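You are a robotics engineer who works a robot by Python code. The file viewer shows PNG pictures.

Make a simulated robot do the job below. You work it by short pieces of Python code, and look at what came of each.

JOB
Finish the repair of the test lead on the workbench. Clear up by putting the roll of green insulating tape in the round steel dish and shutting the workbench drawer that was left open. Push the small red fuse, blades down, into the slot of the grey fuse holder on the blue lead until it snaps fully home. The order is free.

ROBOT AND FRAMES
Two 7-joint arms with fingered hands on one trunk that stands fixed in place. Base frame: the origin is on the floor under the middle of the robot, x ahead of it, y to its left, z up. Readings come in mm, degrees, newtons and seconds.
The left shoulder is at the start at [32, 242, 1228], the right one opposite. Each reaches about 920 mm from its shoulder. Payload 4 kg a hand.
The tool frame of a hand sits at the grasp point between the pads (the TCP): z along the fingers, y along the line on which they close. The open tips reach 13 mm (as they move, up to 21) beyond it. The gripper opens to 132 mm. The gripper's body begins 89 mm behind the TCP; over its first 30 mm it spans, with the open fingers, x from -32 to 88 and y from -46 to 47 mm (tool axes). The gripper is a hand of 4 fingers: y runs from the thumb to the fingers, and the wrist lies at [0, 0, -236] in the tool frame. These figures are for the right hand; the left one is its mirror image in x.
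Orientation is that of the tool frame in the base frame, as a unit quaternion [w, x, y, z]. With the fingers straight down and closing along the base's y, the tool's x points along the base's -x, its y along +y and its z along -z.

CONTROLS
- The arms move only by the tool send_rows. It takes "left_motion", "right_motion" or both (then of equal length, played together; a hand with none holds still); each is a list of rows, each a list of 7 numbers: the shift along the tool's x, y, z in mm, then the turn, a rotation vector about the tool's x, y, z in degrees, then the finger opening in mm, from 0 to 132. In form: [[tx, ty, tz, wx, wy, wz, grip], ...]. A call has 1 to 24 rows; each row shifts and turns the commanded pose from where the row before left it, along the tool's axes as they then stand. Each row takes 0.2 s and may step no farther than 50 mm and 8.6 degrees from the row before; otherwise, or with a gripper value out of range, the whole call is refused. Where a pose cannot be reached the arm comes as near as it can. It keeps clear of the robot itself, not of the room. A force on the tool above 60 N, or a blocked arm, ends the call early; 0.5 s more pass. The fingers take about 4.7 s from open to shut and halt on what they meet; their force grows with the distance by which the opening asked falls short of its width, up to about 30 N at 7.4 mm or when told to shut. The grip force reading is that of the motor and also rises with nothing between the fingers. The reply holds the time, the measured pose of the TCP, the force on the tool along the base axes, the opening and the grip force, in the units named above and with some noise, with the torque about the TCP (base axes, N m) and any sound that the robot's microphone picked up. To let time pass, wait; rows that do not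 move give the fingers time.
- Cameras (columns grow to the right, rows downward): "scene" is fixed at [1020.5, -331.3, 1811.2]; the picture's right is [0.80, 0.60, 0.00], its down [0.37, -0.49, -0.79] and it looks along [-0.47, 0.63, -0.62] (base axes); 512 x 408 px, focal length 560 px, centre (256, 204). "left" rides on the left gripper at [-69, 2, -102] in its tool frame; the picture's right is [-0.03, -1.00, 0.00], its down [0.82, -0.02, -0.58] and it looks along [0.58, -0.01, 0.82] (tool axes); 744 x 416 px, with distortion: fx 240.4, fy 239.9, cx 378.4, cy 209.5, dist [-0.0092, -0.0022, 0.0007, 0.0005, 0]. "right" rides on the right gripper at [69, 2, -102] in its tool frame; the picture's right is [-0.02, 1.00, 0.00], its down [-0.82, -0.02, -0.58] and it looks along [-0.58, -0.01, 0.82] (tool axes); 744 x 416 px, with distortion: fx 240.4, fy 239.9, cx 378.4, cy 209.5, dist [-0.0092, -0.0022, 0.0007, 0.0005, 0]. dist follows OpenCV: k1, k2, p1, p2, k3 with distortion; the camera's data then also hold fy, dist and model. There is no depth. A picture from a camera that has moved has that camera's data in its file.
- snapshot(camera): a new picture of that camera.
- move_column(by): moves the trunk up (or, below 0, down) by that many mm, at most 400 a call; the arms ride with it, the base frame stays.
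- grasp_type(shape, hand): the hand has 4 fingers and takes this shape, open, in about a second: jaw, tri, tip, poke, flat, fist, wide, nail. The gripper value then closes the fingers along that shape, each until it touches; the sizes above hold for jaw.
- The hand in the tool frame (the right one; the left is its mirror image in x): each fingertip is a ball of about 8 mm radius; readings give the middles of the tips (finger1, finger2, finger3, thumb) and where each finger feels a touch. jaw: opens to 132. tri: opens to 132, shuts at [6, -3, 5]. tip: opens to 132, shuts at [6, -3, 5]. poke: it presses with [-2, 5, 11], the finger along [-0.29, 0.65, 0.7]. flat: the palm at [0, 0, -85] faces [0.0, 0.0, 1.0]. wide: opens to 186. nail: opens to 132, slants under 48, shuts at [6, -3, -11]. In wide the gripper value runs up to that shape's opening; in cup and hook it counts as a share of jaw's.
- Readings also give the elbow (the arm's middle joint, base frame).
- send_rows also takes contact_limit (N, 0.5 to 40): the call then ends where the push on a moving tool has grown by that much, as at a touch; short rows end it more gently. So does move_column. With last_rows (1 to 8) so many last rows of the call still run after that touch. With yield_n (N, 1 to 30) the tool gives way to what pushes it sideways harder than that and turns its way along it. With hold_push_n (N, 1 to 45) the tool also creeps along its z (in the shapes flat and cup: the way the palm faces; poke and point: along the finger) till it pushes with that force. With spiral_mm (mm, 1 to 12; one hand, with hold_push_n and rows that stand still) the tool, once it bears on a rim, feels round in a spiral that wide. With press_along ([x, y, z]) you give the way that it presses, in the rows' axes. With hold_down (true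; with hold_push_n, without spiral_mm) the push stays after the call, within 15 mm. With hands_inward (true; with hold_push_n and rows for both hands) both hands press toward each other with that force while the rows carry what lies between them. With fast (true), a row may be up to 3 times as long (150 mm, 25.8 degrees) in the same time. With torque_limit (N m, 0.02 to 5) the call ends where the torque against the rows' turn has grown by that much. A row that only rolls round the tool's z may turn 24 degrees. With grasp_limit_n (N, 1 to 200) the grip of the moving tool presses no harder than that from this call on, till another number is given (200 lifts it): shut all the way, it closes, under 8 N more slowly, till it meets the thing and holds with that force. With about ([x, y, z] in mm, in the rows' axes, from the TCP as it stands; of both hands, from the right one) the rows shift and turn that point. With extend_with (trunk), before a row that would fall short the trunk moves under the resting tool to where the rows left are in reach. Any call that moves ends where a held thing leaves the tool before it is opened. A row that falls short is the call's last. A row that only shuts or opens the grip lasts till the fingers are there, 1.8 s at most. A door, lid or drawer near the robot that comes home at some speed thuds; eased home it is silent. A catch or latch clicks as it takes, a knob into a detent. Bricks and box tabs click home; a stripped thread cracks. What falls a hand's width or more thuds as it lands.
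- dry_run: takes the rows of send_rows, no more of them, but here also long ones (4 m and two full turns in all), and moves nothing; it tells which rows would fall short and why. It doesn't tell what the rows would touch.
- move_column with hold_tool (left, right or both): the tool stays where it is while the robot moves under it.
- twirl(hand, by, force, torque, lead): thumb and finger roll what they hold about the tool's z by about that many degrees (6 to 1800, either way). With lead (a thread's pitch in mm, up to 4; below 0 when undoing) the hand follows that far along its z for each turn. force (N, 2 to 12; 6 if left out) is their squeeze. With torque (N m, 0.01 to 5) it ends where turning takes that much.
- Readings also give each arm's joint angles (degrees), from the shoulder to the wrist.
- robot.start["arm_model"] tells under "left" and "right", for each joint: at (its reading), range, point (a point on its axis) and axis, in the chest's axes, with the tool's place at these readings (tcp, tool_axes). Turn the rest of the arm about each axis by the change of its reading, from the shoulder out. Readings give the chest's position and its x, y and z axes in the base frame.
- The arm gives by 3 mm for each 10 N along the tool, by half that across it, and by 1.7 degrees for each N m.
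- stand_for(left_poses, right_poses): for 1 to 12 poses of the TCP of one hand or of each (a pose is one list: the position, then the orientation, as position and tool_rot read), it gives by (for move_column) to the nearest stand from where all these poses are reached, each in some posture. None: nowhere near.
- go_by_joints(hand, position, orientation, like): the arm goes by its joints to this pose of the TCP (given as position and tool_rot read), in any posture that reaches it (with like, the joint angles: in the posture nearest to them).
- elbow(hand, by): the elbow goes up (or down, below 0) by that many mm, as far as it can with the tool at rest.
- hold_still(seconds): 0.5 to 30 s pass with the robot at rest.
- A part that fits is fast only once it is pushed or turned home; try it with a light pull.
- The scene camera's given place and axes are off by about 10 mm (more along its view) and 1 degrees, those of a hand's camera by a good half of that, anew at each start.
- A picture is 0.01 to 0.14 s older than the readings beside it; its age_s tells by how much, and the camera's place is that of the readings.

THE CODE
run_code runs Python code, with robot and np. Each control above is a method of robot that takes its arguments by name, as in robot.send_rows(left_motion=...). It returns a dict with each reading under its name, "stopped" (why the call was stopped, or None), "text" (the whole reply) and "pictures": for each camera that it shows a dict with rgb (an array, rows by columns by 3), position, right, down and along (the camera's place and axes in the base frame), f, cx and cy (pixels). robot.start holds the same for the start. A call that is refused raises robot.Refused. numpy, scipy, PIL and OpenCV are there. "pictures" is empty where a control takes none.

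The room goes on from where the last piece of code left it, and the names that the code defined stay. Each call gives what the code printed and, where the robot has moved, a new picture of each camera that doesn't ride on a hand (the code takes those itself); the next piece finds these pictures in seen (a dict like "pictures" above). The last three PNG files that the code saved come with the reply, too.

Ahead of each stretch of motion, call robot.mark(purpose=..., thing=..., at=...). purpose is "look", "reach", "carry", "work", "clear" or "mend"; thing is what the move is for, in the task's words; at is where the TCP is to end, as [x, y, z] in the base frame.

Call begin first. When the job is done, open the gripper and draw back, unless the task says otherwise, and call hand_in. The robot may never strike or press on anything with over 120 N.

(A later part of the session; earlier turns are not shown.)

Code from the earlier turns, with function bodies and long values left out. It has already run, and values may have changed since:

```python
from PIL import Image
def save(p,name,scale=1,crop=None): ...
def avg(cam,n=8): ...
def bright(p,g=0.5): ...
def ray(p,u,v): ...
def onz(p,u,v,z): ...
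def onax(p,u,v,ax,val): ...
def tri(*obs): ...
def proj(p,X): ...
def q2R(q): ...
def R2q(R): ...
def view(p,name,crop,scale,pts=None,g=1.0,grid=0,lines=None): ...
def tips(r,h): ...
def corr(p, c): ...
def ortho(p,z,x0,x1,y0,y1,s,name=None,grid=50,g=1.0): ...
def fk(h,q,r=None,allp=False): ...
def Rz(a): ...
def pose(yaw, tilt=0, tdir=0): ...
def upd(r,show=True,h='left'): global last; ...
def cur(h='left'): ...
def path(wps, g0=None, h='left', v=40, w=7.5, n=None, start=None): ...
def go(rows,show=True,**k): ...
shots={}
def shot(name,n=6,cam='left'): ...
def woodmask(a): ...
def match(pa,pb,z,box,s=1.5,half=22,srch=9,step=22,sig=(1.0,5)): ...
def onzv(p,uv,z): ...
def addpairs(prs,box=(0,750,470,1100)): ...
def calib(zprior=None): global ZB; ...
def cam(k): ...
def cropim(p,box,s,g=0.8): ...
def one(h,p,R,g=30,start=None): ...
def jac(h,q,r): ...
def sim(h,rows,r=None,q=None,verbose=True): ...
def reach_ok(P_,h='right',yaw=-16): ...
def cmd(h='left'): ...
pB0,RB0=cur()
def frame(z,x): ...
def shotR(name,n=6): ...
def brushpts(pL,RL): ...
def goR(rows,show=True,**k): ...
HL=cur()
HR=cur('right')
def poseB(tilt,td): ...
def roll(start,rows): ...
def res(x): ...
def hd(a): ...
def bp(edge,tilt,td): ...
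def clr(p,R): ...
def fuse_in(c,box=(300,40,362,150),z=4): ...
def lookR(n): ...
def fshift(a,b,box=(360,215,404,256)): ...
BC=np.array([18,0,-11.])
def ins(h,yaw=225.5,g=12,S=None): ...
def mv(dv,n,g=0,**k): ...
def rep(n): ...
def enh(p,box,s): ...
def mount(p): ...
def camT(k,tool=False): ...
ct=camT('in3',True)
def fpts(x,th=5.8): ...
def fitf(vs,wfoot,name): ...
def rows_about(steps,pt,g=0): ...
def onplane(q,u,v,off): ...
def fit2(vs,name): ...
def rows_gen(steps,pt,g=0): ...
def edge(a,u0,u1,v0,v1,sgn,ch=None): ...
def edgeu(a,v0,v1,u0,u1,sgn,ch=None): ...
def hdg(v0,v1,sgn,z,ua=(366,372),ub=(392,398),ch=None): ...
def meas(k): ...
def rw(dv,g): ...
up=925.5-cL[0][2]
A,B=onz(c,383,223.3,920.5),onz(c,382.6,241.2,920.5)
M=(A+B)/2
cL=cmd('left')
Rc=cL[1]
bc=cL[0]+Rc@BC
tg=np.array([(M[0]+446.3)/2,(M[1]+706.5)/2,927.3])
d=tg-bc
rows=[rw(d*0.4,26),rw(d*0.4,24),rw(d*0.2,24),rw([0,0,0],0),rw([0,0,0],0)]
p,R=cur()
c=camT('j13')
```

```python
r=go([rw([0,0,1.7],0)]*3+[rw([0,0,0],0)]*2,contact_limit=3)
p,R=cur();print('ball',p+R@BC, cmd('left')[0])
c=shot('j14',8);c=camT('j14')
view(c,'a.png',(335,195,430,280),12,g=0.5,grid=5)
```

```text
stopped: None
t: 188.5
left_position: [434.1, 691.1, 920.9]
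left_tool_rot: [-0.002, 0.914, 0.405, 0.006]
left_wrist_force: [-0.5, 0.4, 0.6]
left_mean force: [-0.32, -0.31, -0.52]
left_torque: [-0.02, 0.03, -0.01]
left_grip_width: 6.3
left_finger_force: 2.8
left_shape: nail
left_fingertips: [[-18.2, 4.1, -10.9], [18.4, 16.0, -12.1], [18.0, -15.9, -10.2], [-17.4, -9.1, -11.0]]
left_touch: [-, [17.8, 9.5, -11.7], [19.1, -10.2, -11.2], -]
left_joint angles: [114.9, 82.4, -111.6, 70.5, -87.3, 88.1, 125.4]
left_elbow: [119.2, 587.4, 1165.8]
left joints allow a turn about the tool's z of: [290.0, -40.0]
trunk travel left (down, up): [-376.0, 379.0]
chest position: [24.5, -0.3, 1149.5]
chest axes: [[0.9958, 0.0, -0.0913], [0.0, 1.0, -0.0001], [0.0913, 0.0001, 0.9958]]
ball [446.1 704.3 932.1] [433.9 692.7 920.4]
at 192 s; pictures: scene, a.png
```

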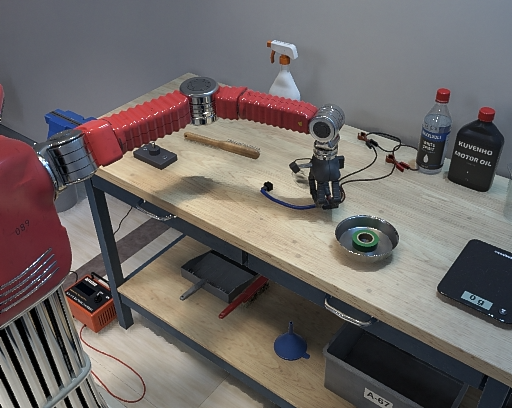

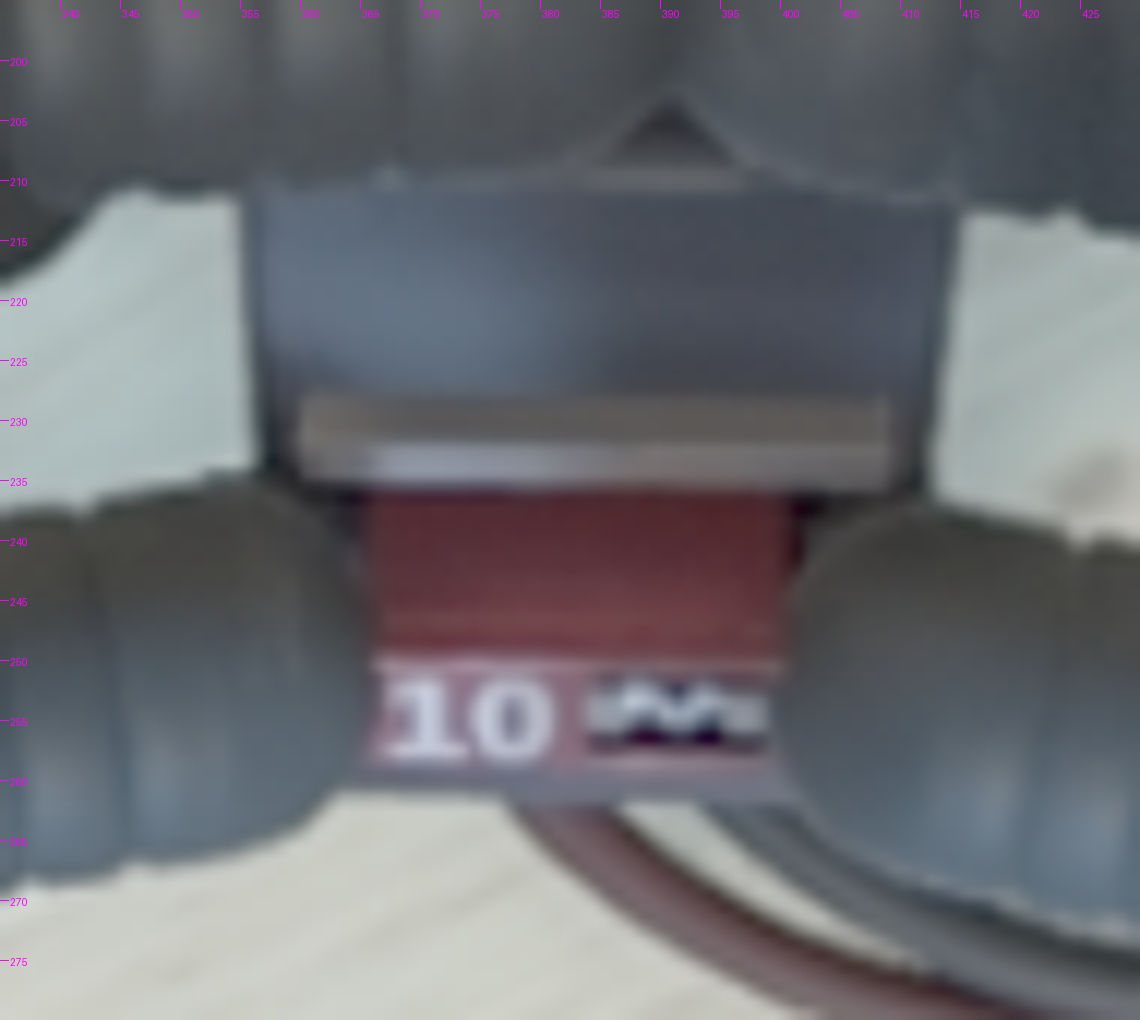

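```python
robot.mark(purpose='clear',thing='small red fuse',at=[434,688,975])
r=go([rw([0,0,-2.8],0)]*2+[rw([0,0,0],32)]+[rw([0,0,10],32),rw([0,-1,22],40),rw([0,-4,28],48)],grasp_limit_n=15)
c=shot('j15',8);c=camT('j15')
view(c,'a.png',(320,130,440,240),9,g=0.6,grid=10);view(c,'b.png',(0,0,744,416),2)
print(HL,HR,pB0)
for k in ['hand1','hand2','hand3','hand4']: print(k,shots[k]['tcp'][0],shots['R'+k].get('tcp',[None])[0])
```

```text
stopped: None
t: 194.5
left_position: [434.4, 690.6, 977.0]
left_tool_rot: [-0.001, 0.914, 0.405, 0.007]
left_wrist_force: [-0.3, 0.1, -0.5]
left_torque: [0.02, 0.01, -0.02]
left_grip_width: 48.9
left_finger_force: 0.0
left_shape: nail
left_fingertips: [[-17.2, 32.0, -10.1], [17.7, 31.8, -11.1], [18.1, -31.5, -11.0], [-18.0, -31.8, -10.8]]
left_joint angles: [118.9, 81.6, -106.9, 69.6, -89.6, 96.6, 125.3]
left_elbow: [119.2, 587.1, 1172.5]
left joints allow a turn about the tool's z of: [290.0, -40.0]
trunk travel left (down, up): [-376.0, 379.0]
chest position: [24.4, -0.3, 1149.5]
chest axes: [[0.9958, 0.0, -0.0912], [0.0, 1.0, -0.0001], [0.0912, 0.0001, 0.9958]]
(array([457.9, 144.6, 936.8]), array([[ 0.2, -1. ,  0.2],
       [-0.7, -0.3, -0.6],
       [ 0.6,  0. , -0.8]])) (array([ 498.2,   63. , 1003. ]), array([[-1. , -0.2, -0.2],
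       [-0.3,  0.6,  0.7],
       [ 0. ,  0.8, -0.6]])) [ 78.6 866.7 916. ]
hand1 [457.8 144.9 936.6] [ 498.3    8.5 1049.5]
hand2 [457.8 144.9 936.6] [ 499.8   64.3 1002.3]
hand3 [457.9 144.6 936.8] [ 498.2   63.  1003. ]
hand4 [457.8 145.1 936.6] [ 498.3   62.6 1003.6]
at 194 s; pictures: scene, a.png, b.png
```

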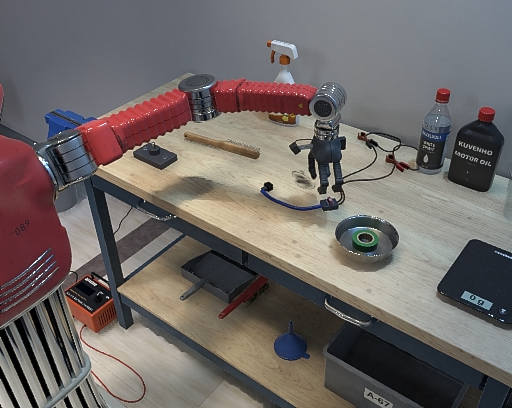

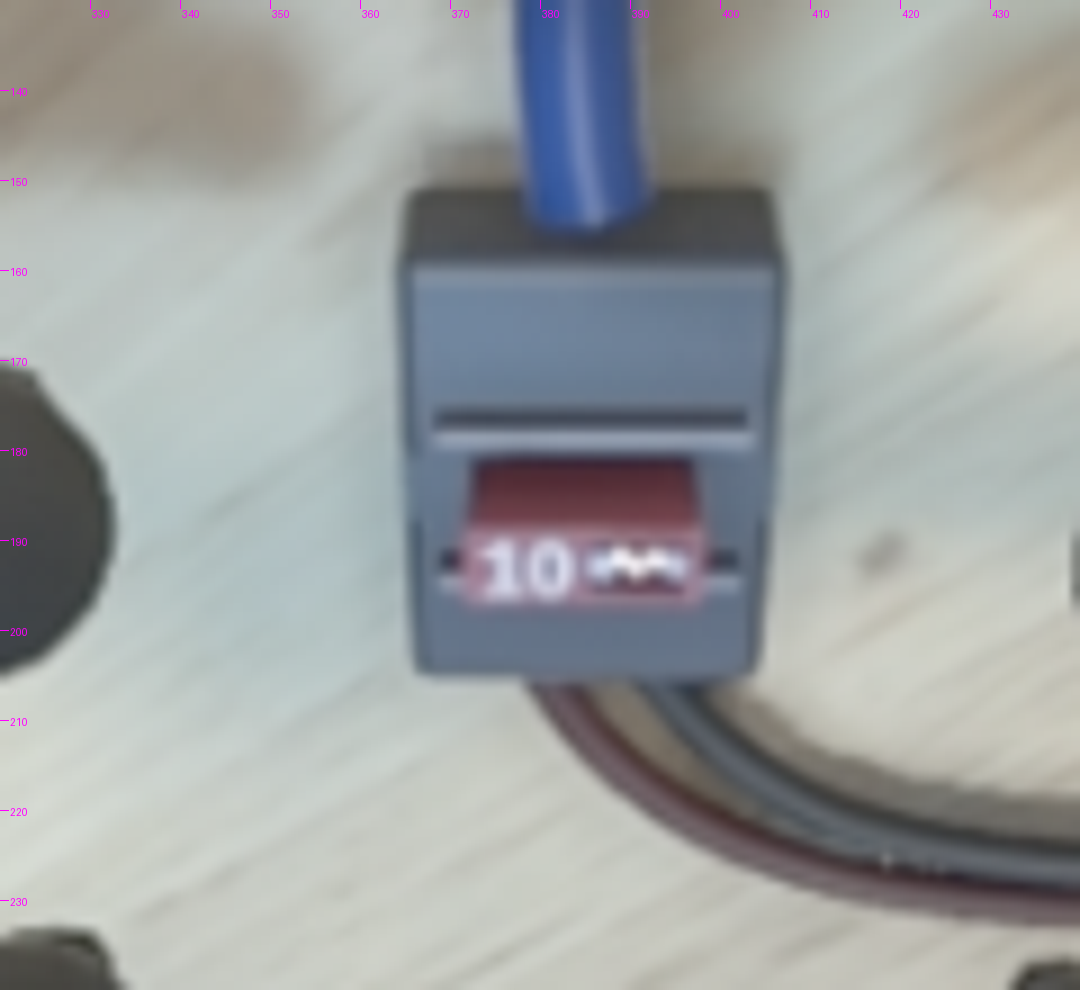

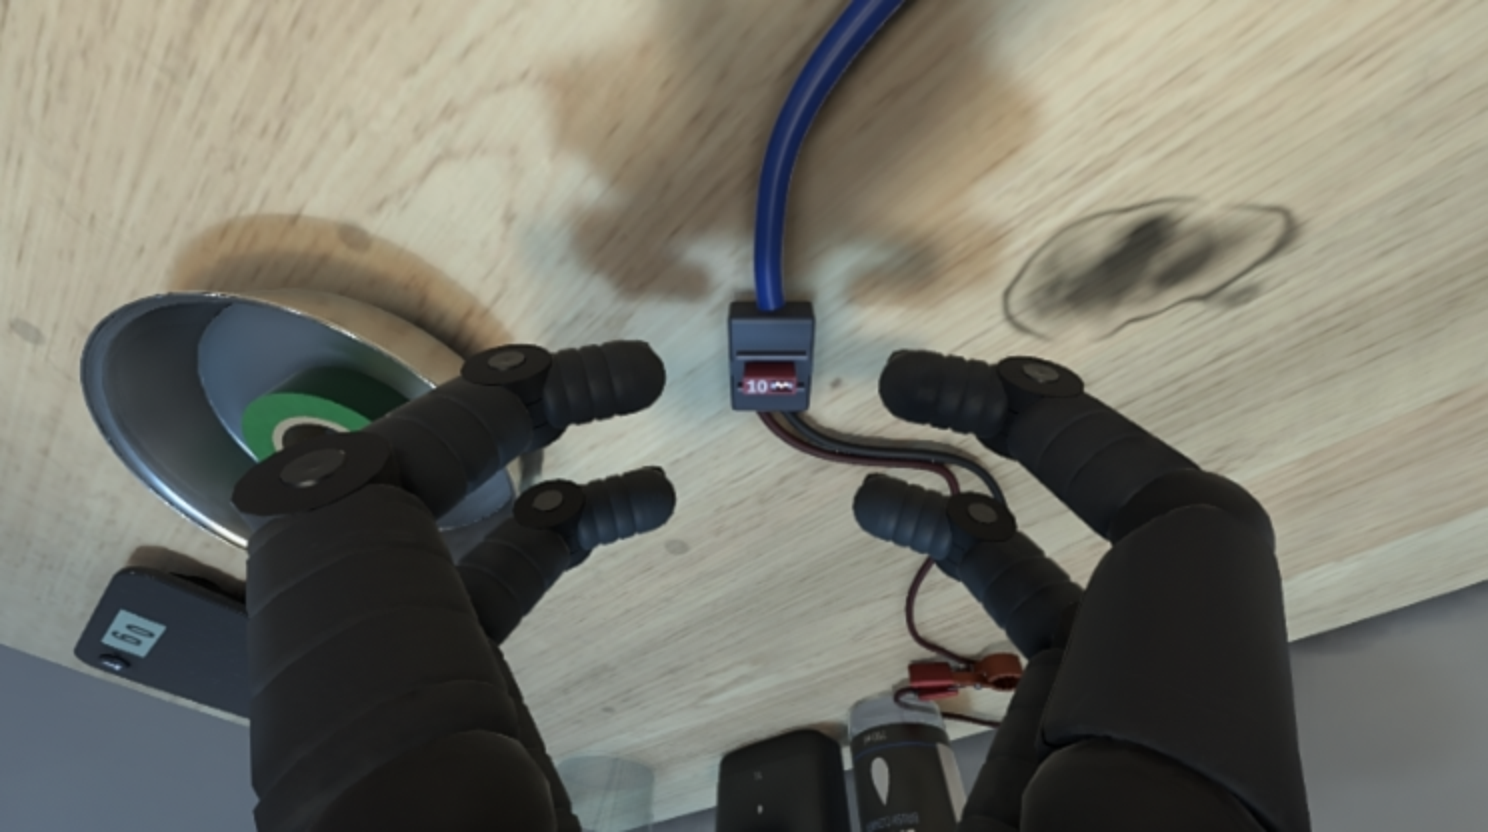

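```python
shotR('Rb0',6)
def tile(keys,crop=(0,0,744,416),sc=1,file='a.png',g=0.7,cols=2):
    ims=[np.array(Image.fromarray((255*(np.clip(np.asarray(shots[k]['rgb']),0,255)/255.)**g).astype('uint8')).crop(crop).resize((int((crop[2]-crop[0])*sc),int((crop[3]-crop[1])*sc)),Image.BICUBIC)) for k in keys]
    Image.fromarray(np.vstack([np.hstack(ims[i:i+cols]) for i in range(0,len(ims),cols)])).save(file)
tile(['hand3','hand4','Rhand3','Rhand4']);tile(['Rhand3','Rhand4','R7','Rb0'],(280,120,480,330),3,'b.png')
cL=cmd('left');cR=cmd('right')
HLb=(HL[0]-60*HL[1][:,2],HL[1])
wL=[([425,600,1020],pose(200,8,-75),62),([420,380,1030],pose(140,28,-75),62),(HLb[0],HLb[1],62)]
wR=[([510,-240,800],poseB(26,30),0),([500,-70,950],poseB(36,85),0),(HR[0]-18*HR[1][:,1]-10*HR[1][:,2],HR[1],0),(HR[0],HR[1],0)]
rL=path(wL,g0=62,start=cL,n=24);rR=path(wR,g0=0,h='right',start=cR,n=24);print(len(rL),len(rR))
print(robot.dry_run(left_motion=rL[:24],right_motion=rR[:24])['text'][:500])
_=sim('left',rL);print();_=sim('right',rR)
for (p,R),(pl,Rl) in zip(roll(cR,rR),roll(cL,rL)): print(p.round(),'tip',(p+R@[14,-3,196]).round(),'left',pl.round())
```

```text
24 24
every row is in reach
left fingertips at the last pose, as now bent (base frame): [[413.0, 194.0, 979.0], [419.0, 168.0, 1003.0], [481.0, 184.0, 1002.0], [474.0, 211.0, 979.0]]
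right fingertips at the last pose, as now bent (base frame): [[478.0, 68.0, 1010.0], [514.0, 73.0, 1005.0], [515.0, 66.0, 998.0], [482.0, 53.0, 992.0]]
[ 119.   82. -107.   71.  -89.   97.  124.] elbow [ 119.  588. 1173.] err 0.0
[ 120.   83. -106.   73.  -88.   99.  122.] elbow [ 114.  589. 1173.] err 0.0
[ 122.   83. -105.   76.  -87.  100.  119.] elbow [ 110.  590. 1173.] err 0.0
[ 122.   84. -104.   78.  -85.  102.  115.] elbow [ 106.  591. 1173.] err 0.0
[ 123.   84. -103.   80.  -83.  103.  112.] elbow [ 104.  591. 1173.] err 0.0
[ 123.   85. -103.   83.  -81.  103.  109.] elbow [ 101.  591. 1172.] err 0.0
[ 123.   86. -102.   87.  -79.  102.  107.] elbow [  95.  593. 1169.] err 0.0
[ 124.   87. -102.   90.  -77.  101.  104.] elbow [  89.  594. 1167.] err 0.0
[ 124.   88. -102.   93.  -76.   99.  101.] elbow [  85.  594. 1165.] err 0.0
[ 124.   88. -102.   96.  -74.   98.   98.] elbow [  82.  595. 1163.] err 0.0
[ 124.   89. -102.   98.  -72.   96.   95.] elbow [  79.  595. 1162.] err 0.0
[ 124.   89. -102.  101.  -70.   95.   91.] elbow [  78.  595. 1161.] err 0.0
[ 123.   89. -102.  103.  -68.   93.   88.] elbow [  78.  595. 1161.] err 0.0
[ 123.   89. -102.  106.  -66.   91.   85.] elbow [  79.  595. 1161.] err 0.0
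[ 123.   88. -102.  108.  -65.   88.   81.] elbow [  82.  595. 1162.] err 0.0
[ 122.   88. -102.  110.  -63.   86.   78.] elbow [  87.  594. 1164.] err 0.0
[ 122.   87. -102.  112.  -62.   83.   75.] elbow [  91.  593. 1166.] err 0.0
[ 121.   86. -103.  115.  -61.   79.   72.] elbow [  96.  593. 1167.] err 0.0
[ 120.   84. -103.  118.  -61.   74.   70.] elbow [ 105.  591. 1170.] err 0.0
[ 119.   82. -104.  120.  -62.   68.   67.] elbow [ 118.  588. 1173.] err 0.0
[ 117.   79. -105.  122.  -63.   63.   64.] elbow [ 135.  584. 1177.] err 0.0
[ 115.   76. -105.  123.  -64.   57.   61.] elbow [ 155.  578. 1180.] err 0.0
[ 113.   73. -106.  123.  -65.   53.   60.] elbow [ 173.  571. 1181.] err 0.0
[ 112.   71. -106.  123.  -66.   51.   59.] elbow [ 181.  568. 1182.] err 0.0

[ 13.  29. -12. 109.  19. -92.  36.] elbow [ 115. -407.  843.] err 0.0
[ 13.  30. -13. 110.  21. -91.  33.] elbow [ 116. -412.  846.] err 0.0
[ 14.  31. -13. 112.  24. -91.  29.] elbow [ 119. -419.  850.] err 0.0
[ 15.  32. -14. 113.  27. -91.  25.] elbow [ 123. -425.  855.] err 0.0
[ 16.  33. -15. 114.  30. -91.  21.] elbow [ 128. -430.  860.] err 0.0
[ 17.  34. -15. 116.  33. -91.  17.] elbow [ 134. -435.  865.] err 0.0
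[ 19.  35. -16. 117.  36. -91.  13.] elbow [ 141. -438.  869.] err 0.0
[ 21.  35. -17. 117.  39. -91.   9.] elbow [ 150. -440.  874.] err 0.0
[ 23.  36. -18. 118.  43. -92.   5.] elbow [ 159. -442.  879.] err 0.0
[ 25.  36. -18. 118.  46. -93.   1.] elbow [ 169. -442.  884.] err 0.0
[ 27.  36. -19. 119.  50. -93.  -3.] elbow [ 180. -441.  888.] err 0.0
[ 30.  35. -19. 118.  54. -95.  -7.] elbow [ 192. -438.  893.] err 0.0
[ 33.  34. -20. 118.  58. -96. -11.] elbow [ 206. -433.  898.] err 0.0
[ 36.  33. -21. 117.  62. -97. -14.] elbow [ 221. -426.  903.] err 0.0
[ 39.  31. -22. 116.  65. -99. -17.] elbow [ 238. -417.  909.] err 0.0
[  42.   29.  -23.  115.   68. -100.  -20.] elbow [ 254. -406.  915.] err 0.0
[  45.   27.  -24.  113.   71. -102.  -23.] elbow [ 271. -393.  922.] err 0.0
[  48.   25.  -26.  110.   73. -103.  -27.] elbow [ 288. -378.  930.] err 0.0
[  51.   22.  -27.  107.   76. -103.  -30.] elbow [ 301. -361.  935.] err 0.0
[  53.   18.  -27.  103.   78. -102.  -34.] elbow [ 312. -340.  939.] err 0.0
[  54.   15.  -28.   99.   80. -102.  -38.] elbow [ 323. -317.  944.] err 0.0
[  56.   11.  -29.   94.   82. -101.  -42.] elbow [ 333. -293.  951.] err 0.0
[  58.    8.  -29.   91.   83. -101.  -43.] elbow [ 339. -277.  956.] err 0.0
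[  58.    7.  -30.   91.   82. -100.  -42.] elbow [ 341. -271.  958.] err 0.0
[ 498. -335.  694.] tip [ 565. -342.  509.] left [433. 682. 979.]
[ 500. -329.  702.] tip [ 569. -330.  518.] left [431. 669. 988.]
[ 502. -319.  715.] tip [ 573. -313.  532.] left [429. 652. 999.]
[ 504. -308.  728.] tip [ 576. -294.  545.] left [ 427.  634. 1009.]
[ 506. -296.  741.] tip [ 579. -275.  559.] left [ 426.  616. 1017.]
[ 508. -284.  754.] tip [ 580. -254.  574.] left [ 425.  597. 1020.]
[ 509. -271.  768.] tip [ 580. -234.  589.] left [ 424.  578. 1022.]
[ 510. -257.  782.] tip [ 578. -213.  604.] left [ 423.  559. 1024.]
[ 510. -243.  797.] tip [ 576. -191.  619.] left [ 423.  540. 1025.]
[ 510. -229.  812.] tip [ 572. -168.  635.] left [ 422.  521. 1026.]
[ 509. -213.  828.] tip [ 566. -143.  653.] left [ 422.  502. 1027.]
[ 508. -197.  845.] tip [ 559. -118.  672.] left [ 421.  482. 1028.]
[ 506. -180.  862.] tip [551. -93. 691.] left [ 421.  461. 1029.]
[ 505. -162.  880.] tip [541. -68. 711.] left [ 420.  439. 1029.]
[ 503. -143.  897.] tip [531. -43. 730.] left [ 420.  417. 1030.]
[ 502. -123.  914.] tip [521. -18. 749.] left [ 420.  393. 1030.]
[ 501. -102.  930.] tip [511.   8. 767.] left [ 420.  368. 1030.]
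[500. -80. 944.] tip [500.  33. 783.] left [ 422.  341. 1027.]
[500. -56. 957.] tip [490.  63. 801.] left [ 425.  313. 1021.]
[501. -28. 969.] tip [479.  98. 820.] left [ 430.  282. 1013.]
[502.   1. 980.] tip [468. 134. 839.] left [ 436.  251. 1004.]
[503.  32. 991.] tip [456. 169. 858.] left [441. 218. 994.]
[502.  53. 999.] tip [449. 192. 870.] left [446. 194. 986.]
[ 498.   63. 1003.] tip [446. 202. 874.] left [448. 182. 983.]
at 194 s; pictures: scene, a.png, b.png
```

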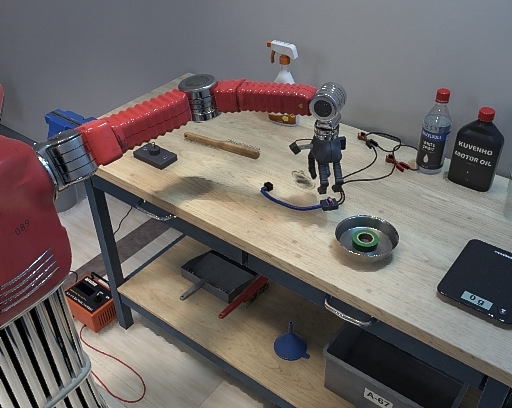

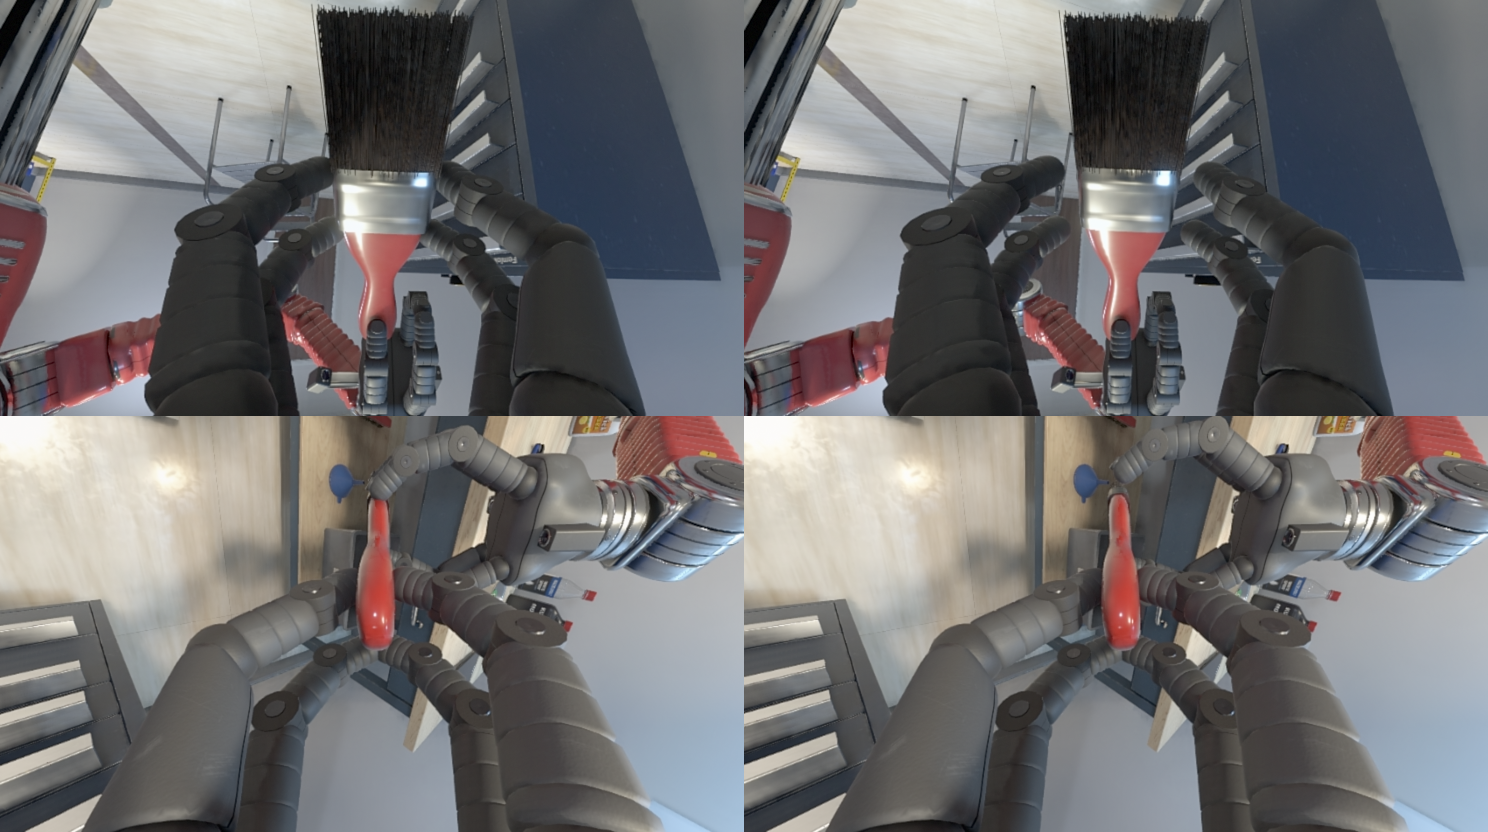

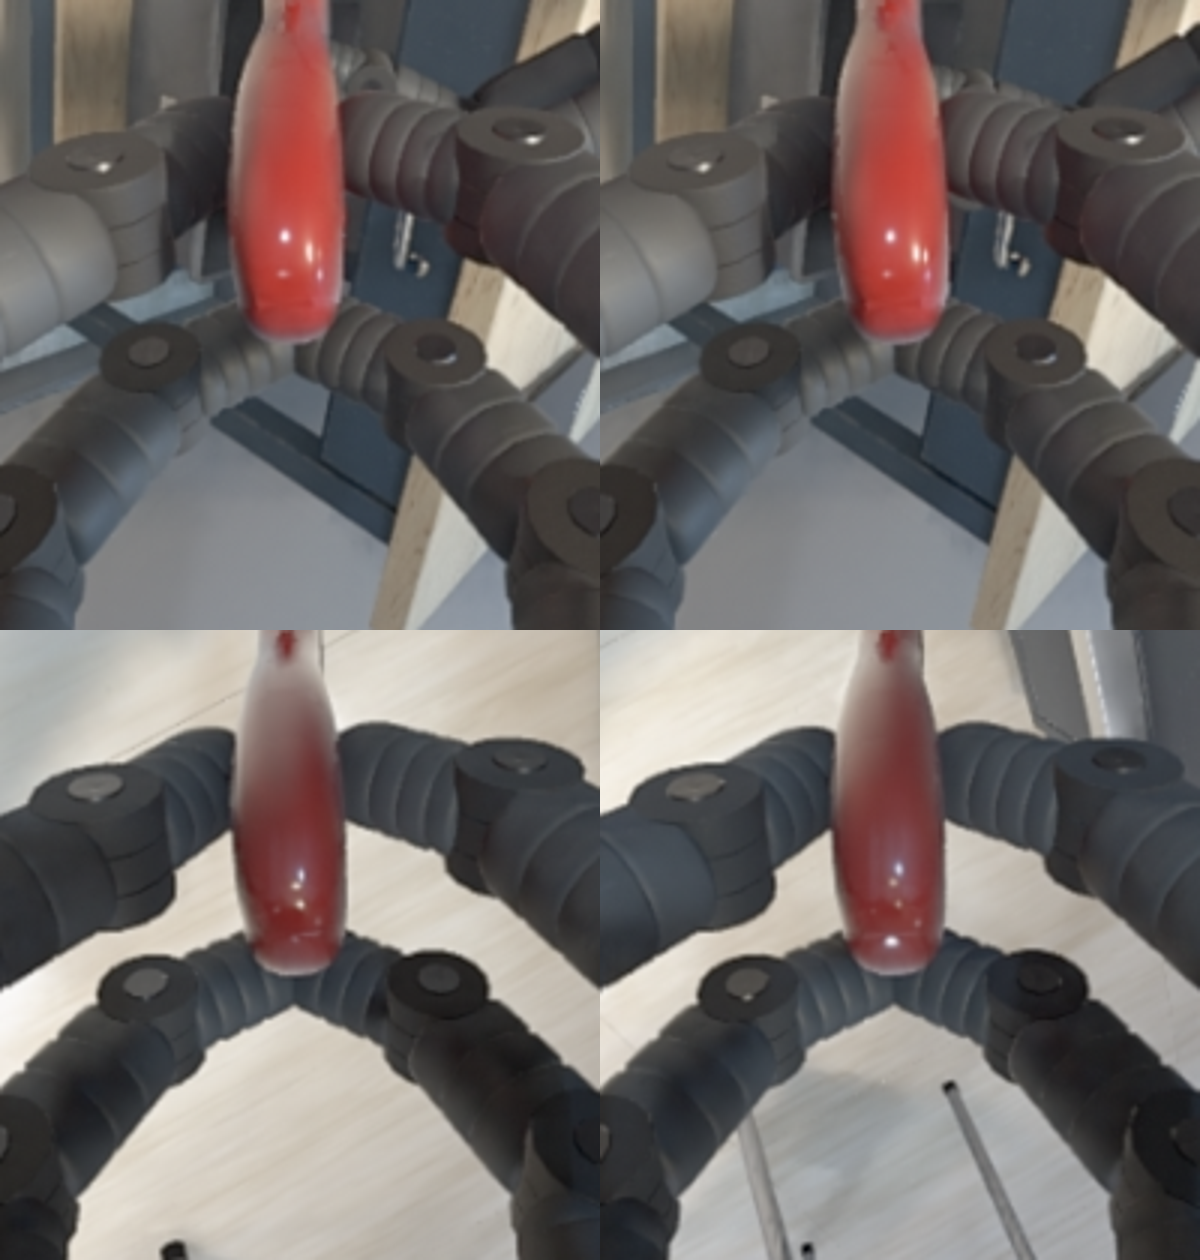

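```python
robot.mark(purpose='reach',thing='paint brush',at=[float(x) for x in HL[0]])
r=upd(robot.grasp_type(shape='jaw',hand='left'),False)
cL=cmd('left');cR=cmd('right')
wL=[([425,600,1020],pose(200,8,-75),64),([420,380,1030],pose(140,28,-75),64),(HL[0]-45*HL[1][:,2],HL[1],64)]
rL=path(wL,g0=64,start=cL,n=24);rR=path(wR,g0=0,h='right',start=cR,n=24);print(len(rL),len(rR))
r=upd(robot.send_rows(left_motion=rL,right_motion=rR),False);print(r['text'])
shot('hb1',6);shotR('Rhb1',6);tile(['hb1','hand4','Rhb1','Rhand4'])
```

```text
24 24
t: 201.4
left_position: [451.7, 171.3, 970.9]
left_tool_rot: [0.211, 0.745, -0.572, 0.271]
left_wrist_force: [0.4, -1.0, 1.0]
left_torque: [0.01, -0.02, 0.02]
left_grip_width: 63.3
left_finger_force: 0.1
left_shape: jaw
left_fingertips: [[-17.7, 39.3, 5.4], [17.9, 40.4, 3.9], [17.9, -39.4, 4.9], [-18.5, -40.2, 5.4]]
left_joint angles: [112.1, 69.3, -108.7, 123.7, -67.7, 47.8, 60.1]
left_elbow: [191.7, 562.2, 1182.7]
right_position: [499.4, 61.4, 1003.2]
right_tool_rot: [-0.057, -0.118, 0.899, 0.417]
right_wrist_force: [0.3, -0.4, -0.1]
right_torque: [-0.03, -0.03, 0.02]
right_grip_width: 9.4
right_finger_force: 28.1
right_shape: tri
right_fingertips: [[18.3, 12.2, 3.9], [-18.3, 5.9, 3.1], [-18.1, -5.4, 2.9], [17.9, -12.6, 3.3]]
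right_touch: [[18.5, 7.8, 4.0], -, -, [18.0, -6.9, 4.5]]
right_joint angles: [59.3, 9.3, -32.7, 91.6, 84.8, -97.4, -41.7]
right_elbow: [344.1, -283.8, 966.9]
left joints allow a turn about the tool's z of: [230.0, -120.0]
right joints allow a turn about the tool's z of: [210.0, -130.0]
trunk travel left (down, up): [-376.0, 379.0]
chest position: [24.8, -0.4, 1149.2]
chest axes: [[0.9958, 0.0, -0.0917], [0.0, 1.0, 0.0], [0.0917, 0.0, 0.9958]]
at 201 s; pictures: scene, a.png
```

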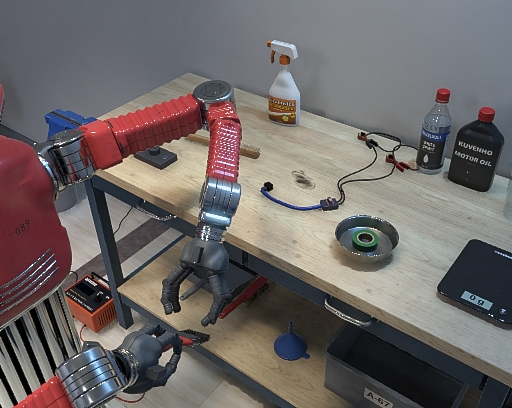

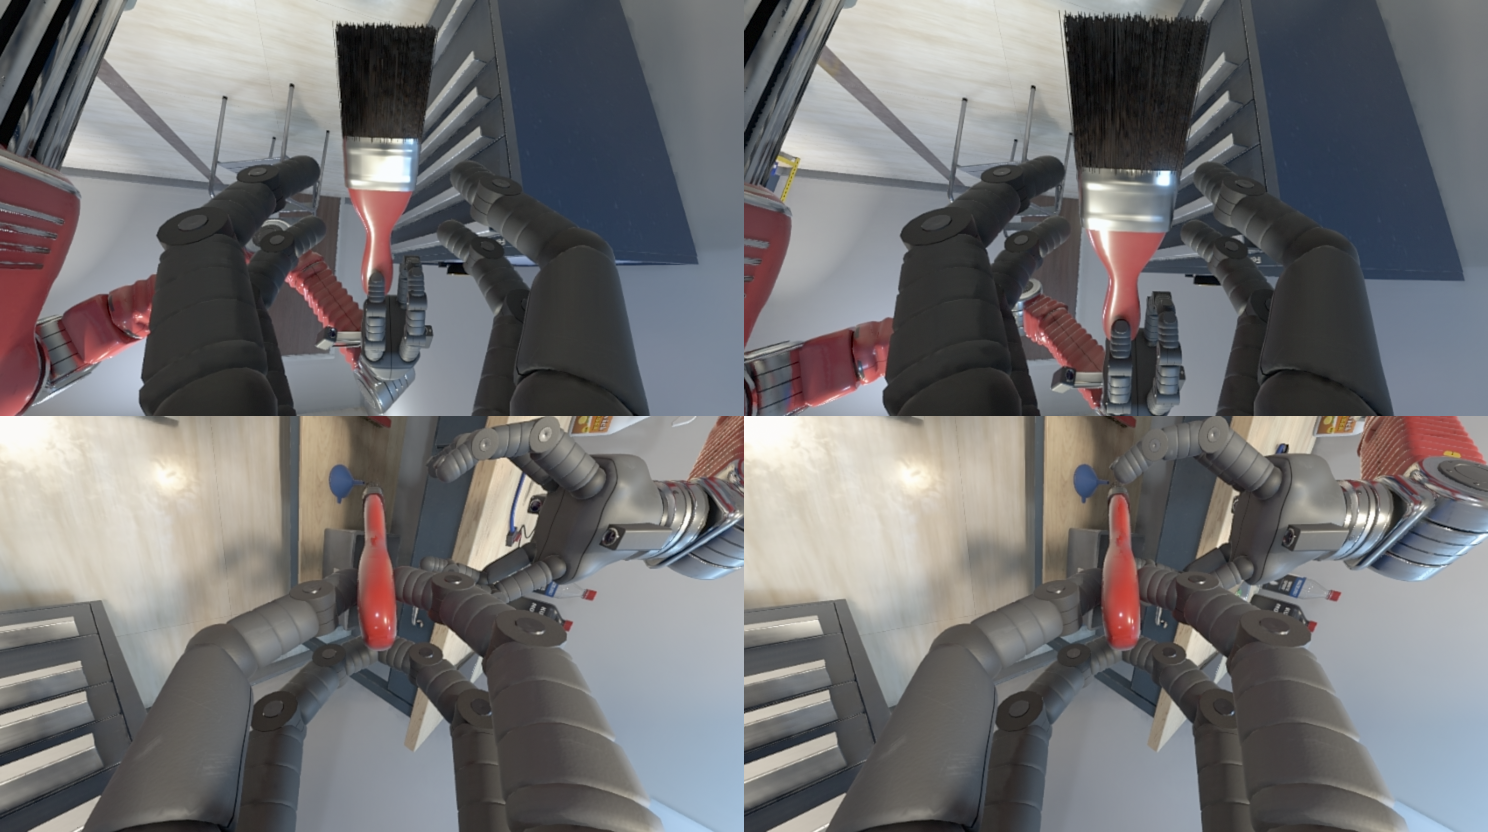

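```python
view(shots['hb1'],'a.png',(320,120,450,210),9,g=0.7,grid=10);view(shots['hand3'],'b.png',(320,155,450,245),9,g=0.7,grid=10)
tile(['Rhand3','Rhb1'],(330,20,490,130),4.5,'c.png')
```

```text
at 201 s; pictures: a.png, b.png, c.png
```

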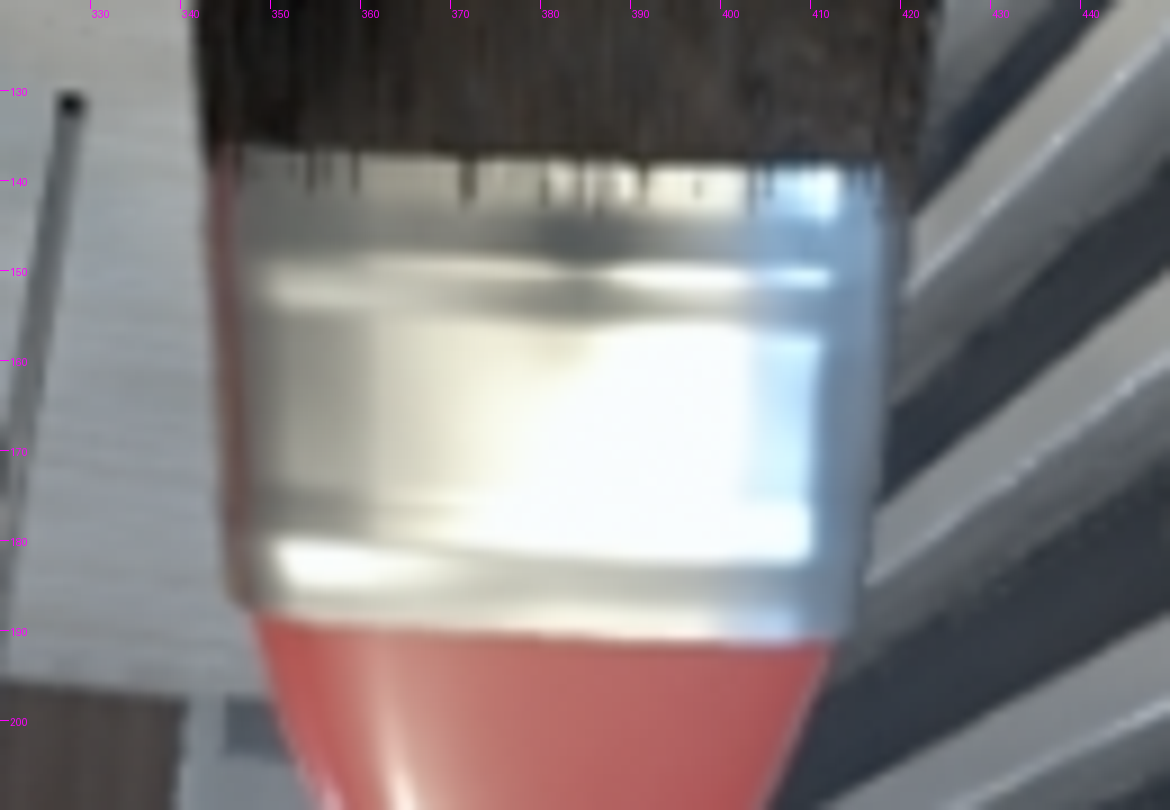

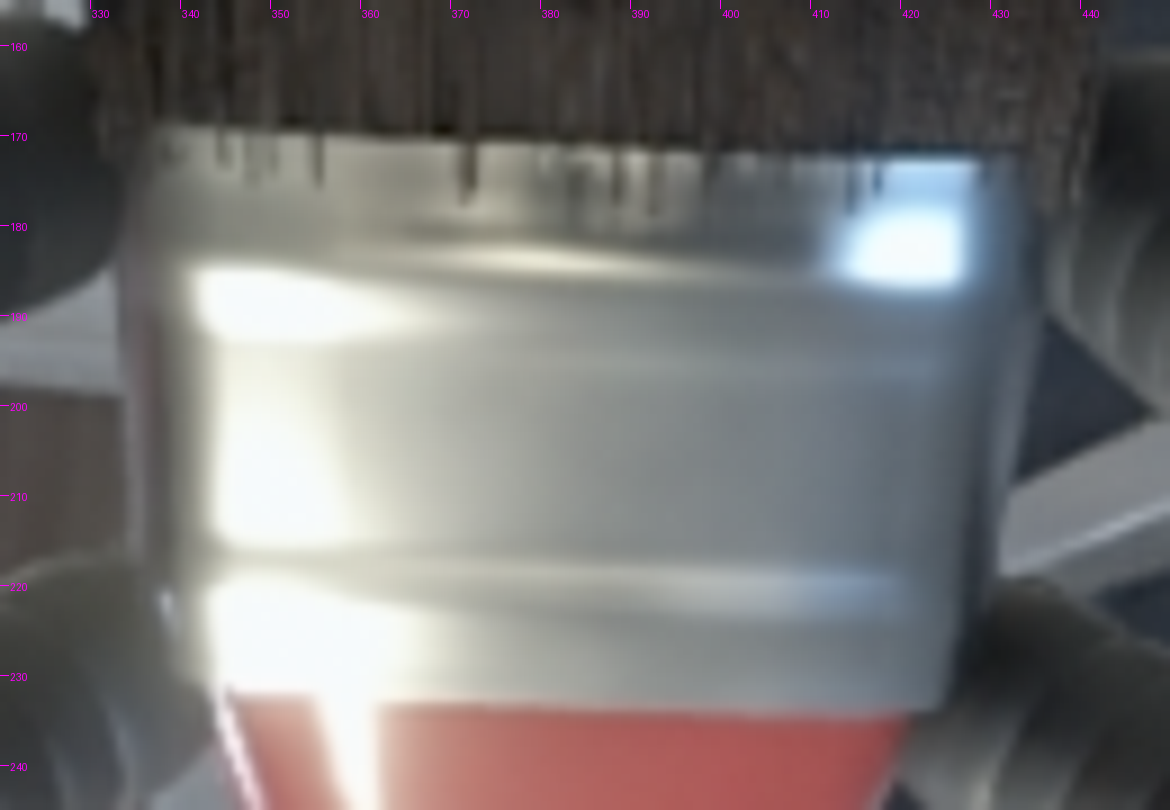

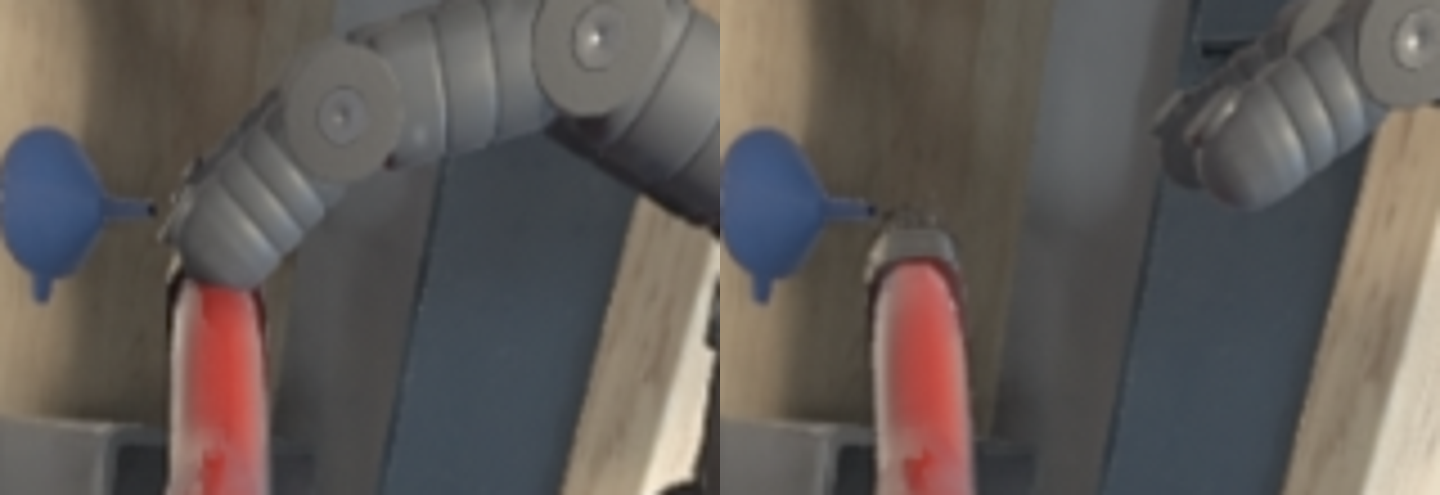

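```python
from scipy.optimize import brentq
def fer(L,Rr,top,bot,W=47.5):
    z=brentq(lambda z:np.linalg.norm(onz(ct,*L,z)-onz(ct,*Rr,z))-W,-30,100)
    return z,(onz(ct,*L,z)+onz(ct,*Rr,z))/2,onz(ct,*top,z-6),onz(ct,*bot,z-6)
print(fer((333.5,199),(433.5,202),(384,171),(383,233.3)))
print(fer((343.8,163),(418.6,165.3),(382,137.3),(380,190.5)))
print(cur()[1].T@(cmd('left')[0]-cur()[0]))
```

```text
(-3.9144071272492944, array([-8.3,  0.7, -3.9]), array([-26.7,   1.5,  -9.9]), array([ 7.1,  0.3, -9.9]))
(41.60636677527355, array([-6. ,  1.4, 41.6]), array([-25.3,   1.9,  35.6]), array([ 9.9,  1.6, 35.6]))
[-0.4  0.1 -0.2]
at 201 s; pictures: scene
```

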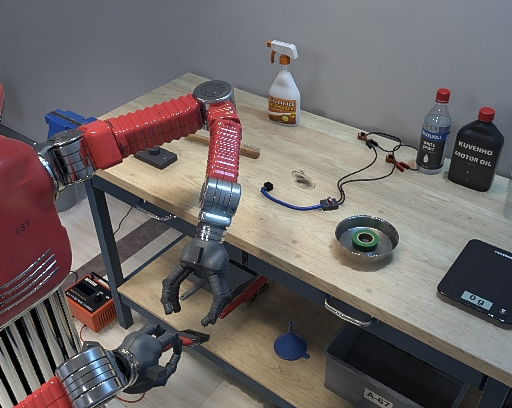

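```python
d=np.array([2.5,0.7,46.5])
rows=[[*(d*f),0,0,0,g] for f,g in [(0.25,62),(0.42,60),(0.25,58),(0.08,56)]]+[[0,0,0,0,0,0,30]]*4
r=go(rows,grasp_limit_n=15)
shot('hb2',6);shotR('Rhb2',6);tile(['hb2','hand3','Rhb2','Rhand3'],(250,0,520,300),2.2)
print(shots['hand3']['tips'])
```

```text
stopped: None
t: 204.5
left_position: [458.3, 139.5, 938.3]
left_tool_rot: [0.21, 0.745, -0.572, 0.271]
left_wrist_force: [0.5, -0.3, -0.7]
left_mean force: [0.19, -0.24, -0.1]
left_torque: [0.05, -0.02, -0.01]
left_grip_width: 43.3
left_finger_force: 14.9
left_shape: jaw
left_fingertips: [[-18.6, 31.0, 5.4], [17.4, 27.7, 4.6], [17.2, -27.9, 5.3], [-19.4, -30.5, 4.8]]
left_touch: [[-18.9, 26.6, 5.1], [16.7, 23.1, 4.9], [17.6, -22.6, 4.5], [-18.5, -24.8, 4.4]]
left_joint angles: [108.3, 63.5, -110.5, 123.2, -73.8, 41.6, 65.2]
left_elbow: [226.8, 548.2, 1182.3]
left joints allow a turn about the tool's z of: [240.0, -120.0]
trunk travel left (down, up): [-376.0, 379.0]
chest position: [24.8, -0.3, 1149.2]
chest axes: [[0.9958, 0.0, -0.0917], [0.0, 1.0, 0.0], [0.0917, 0.0, 0.9958]]
[[-17.4, 31.0, 4.8], [17.9, 29.2, 4.9], [18.2, -27.7, 4.7], [-17.9, -29.6, 4.9]]
at 205 s; pictures: scene, a.png
```

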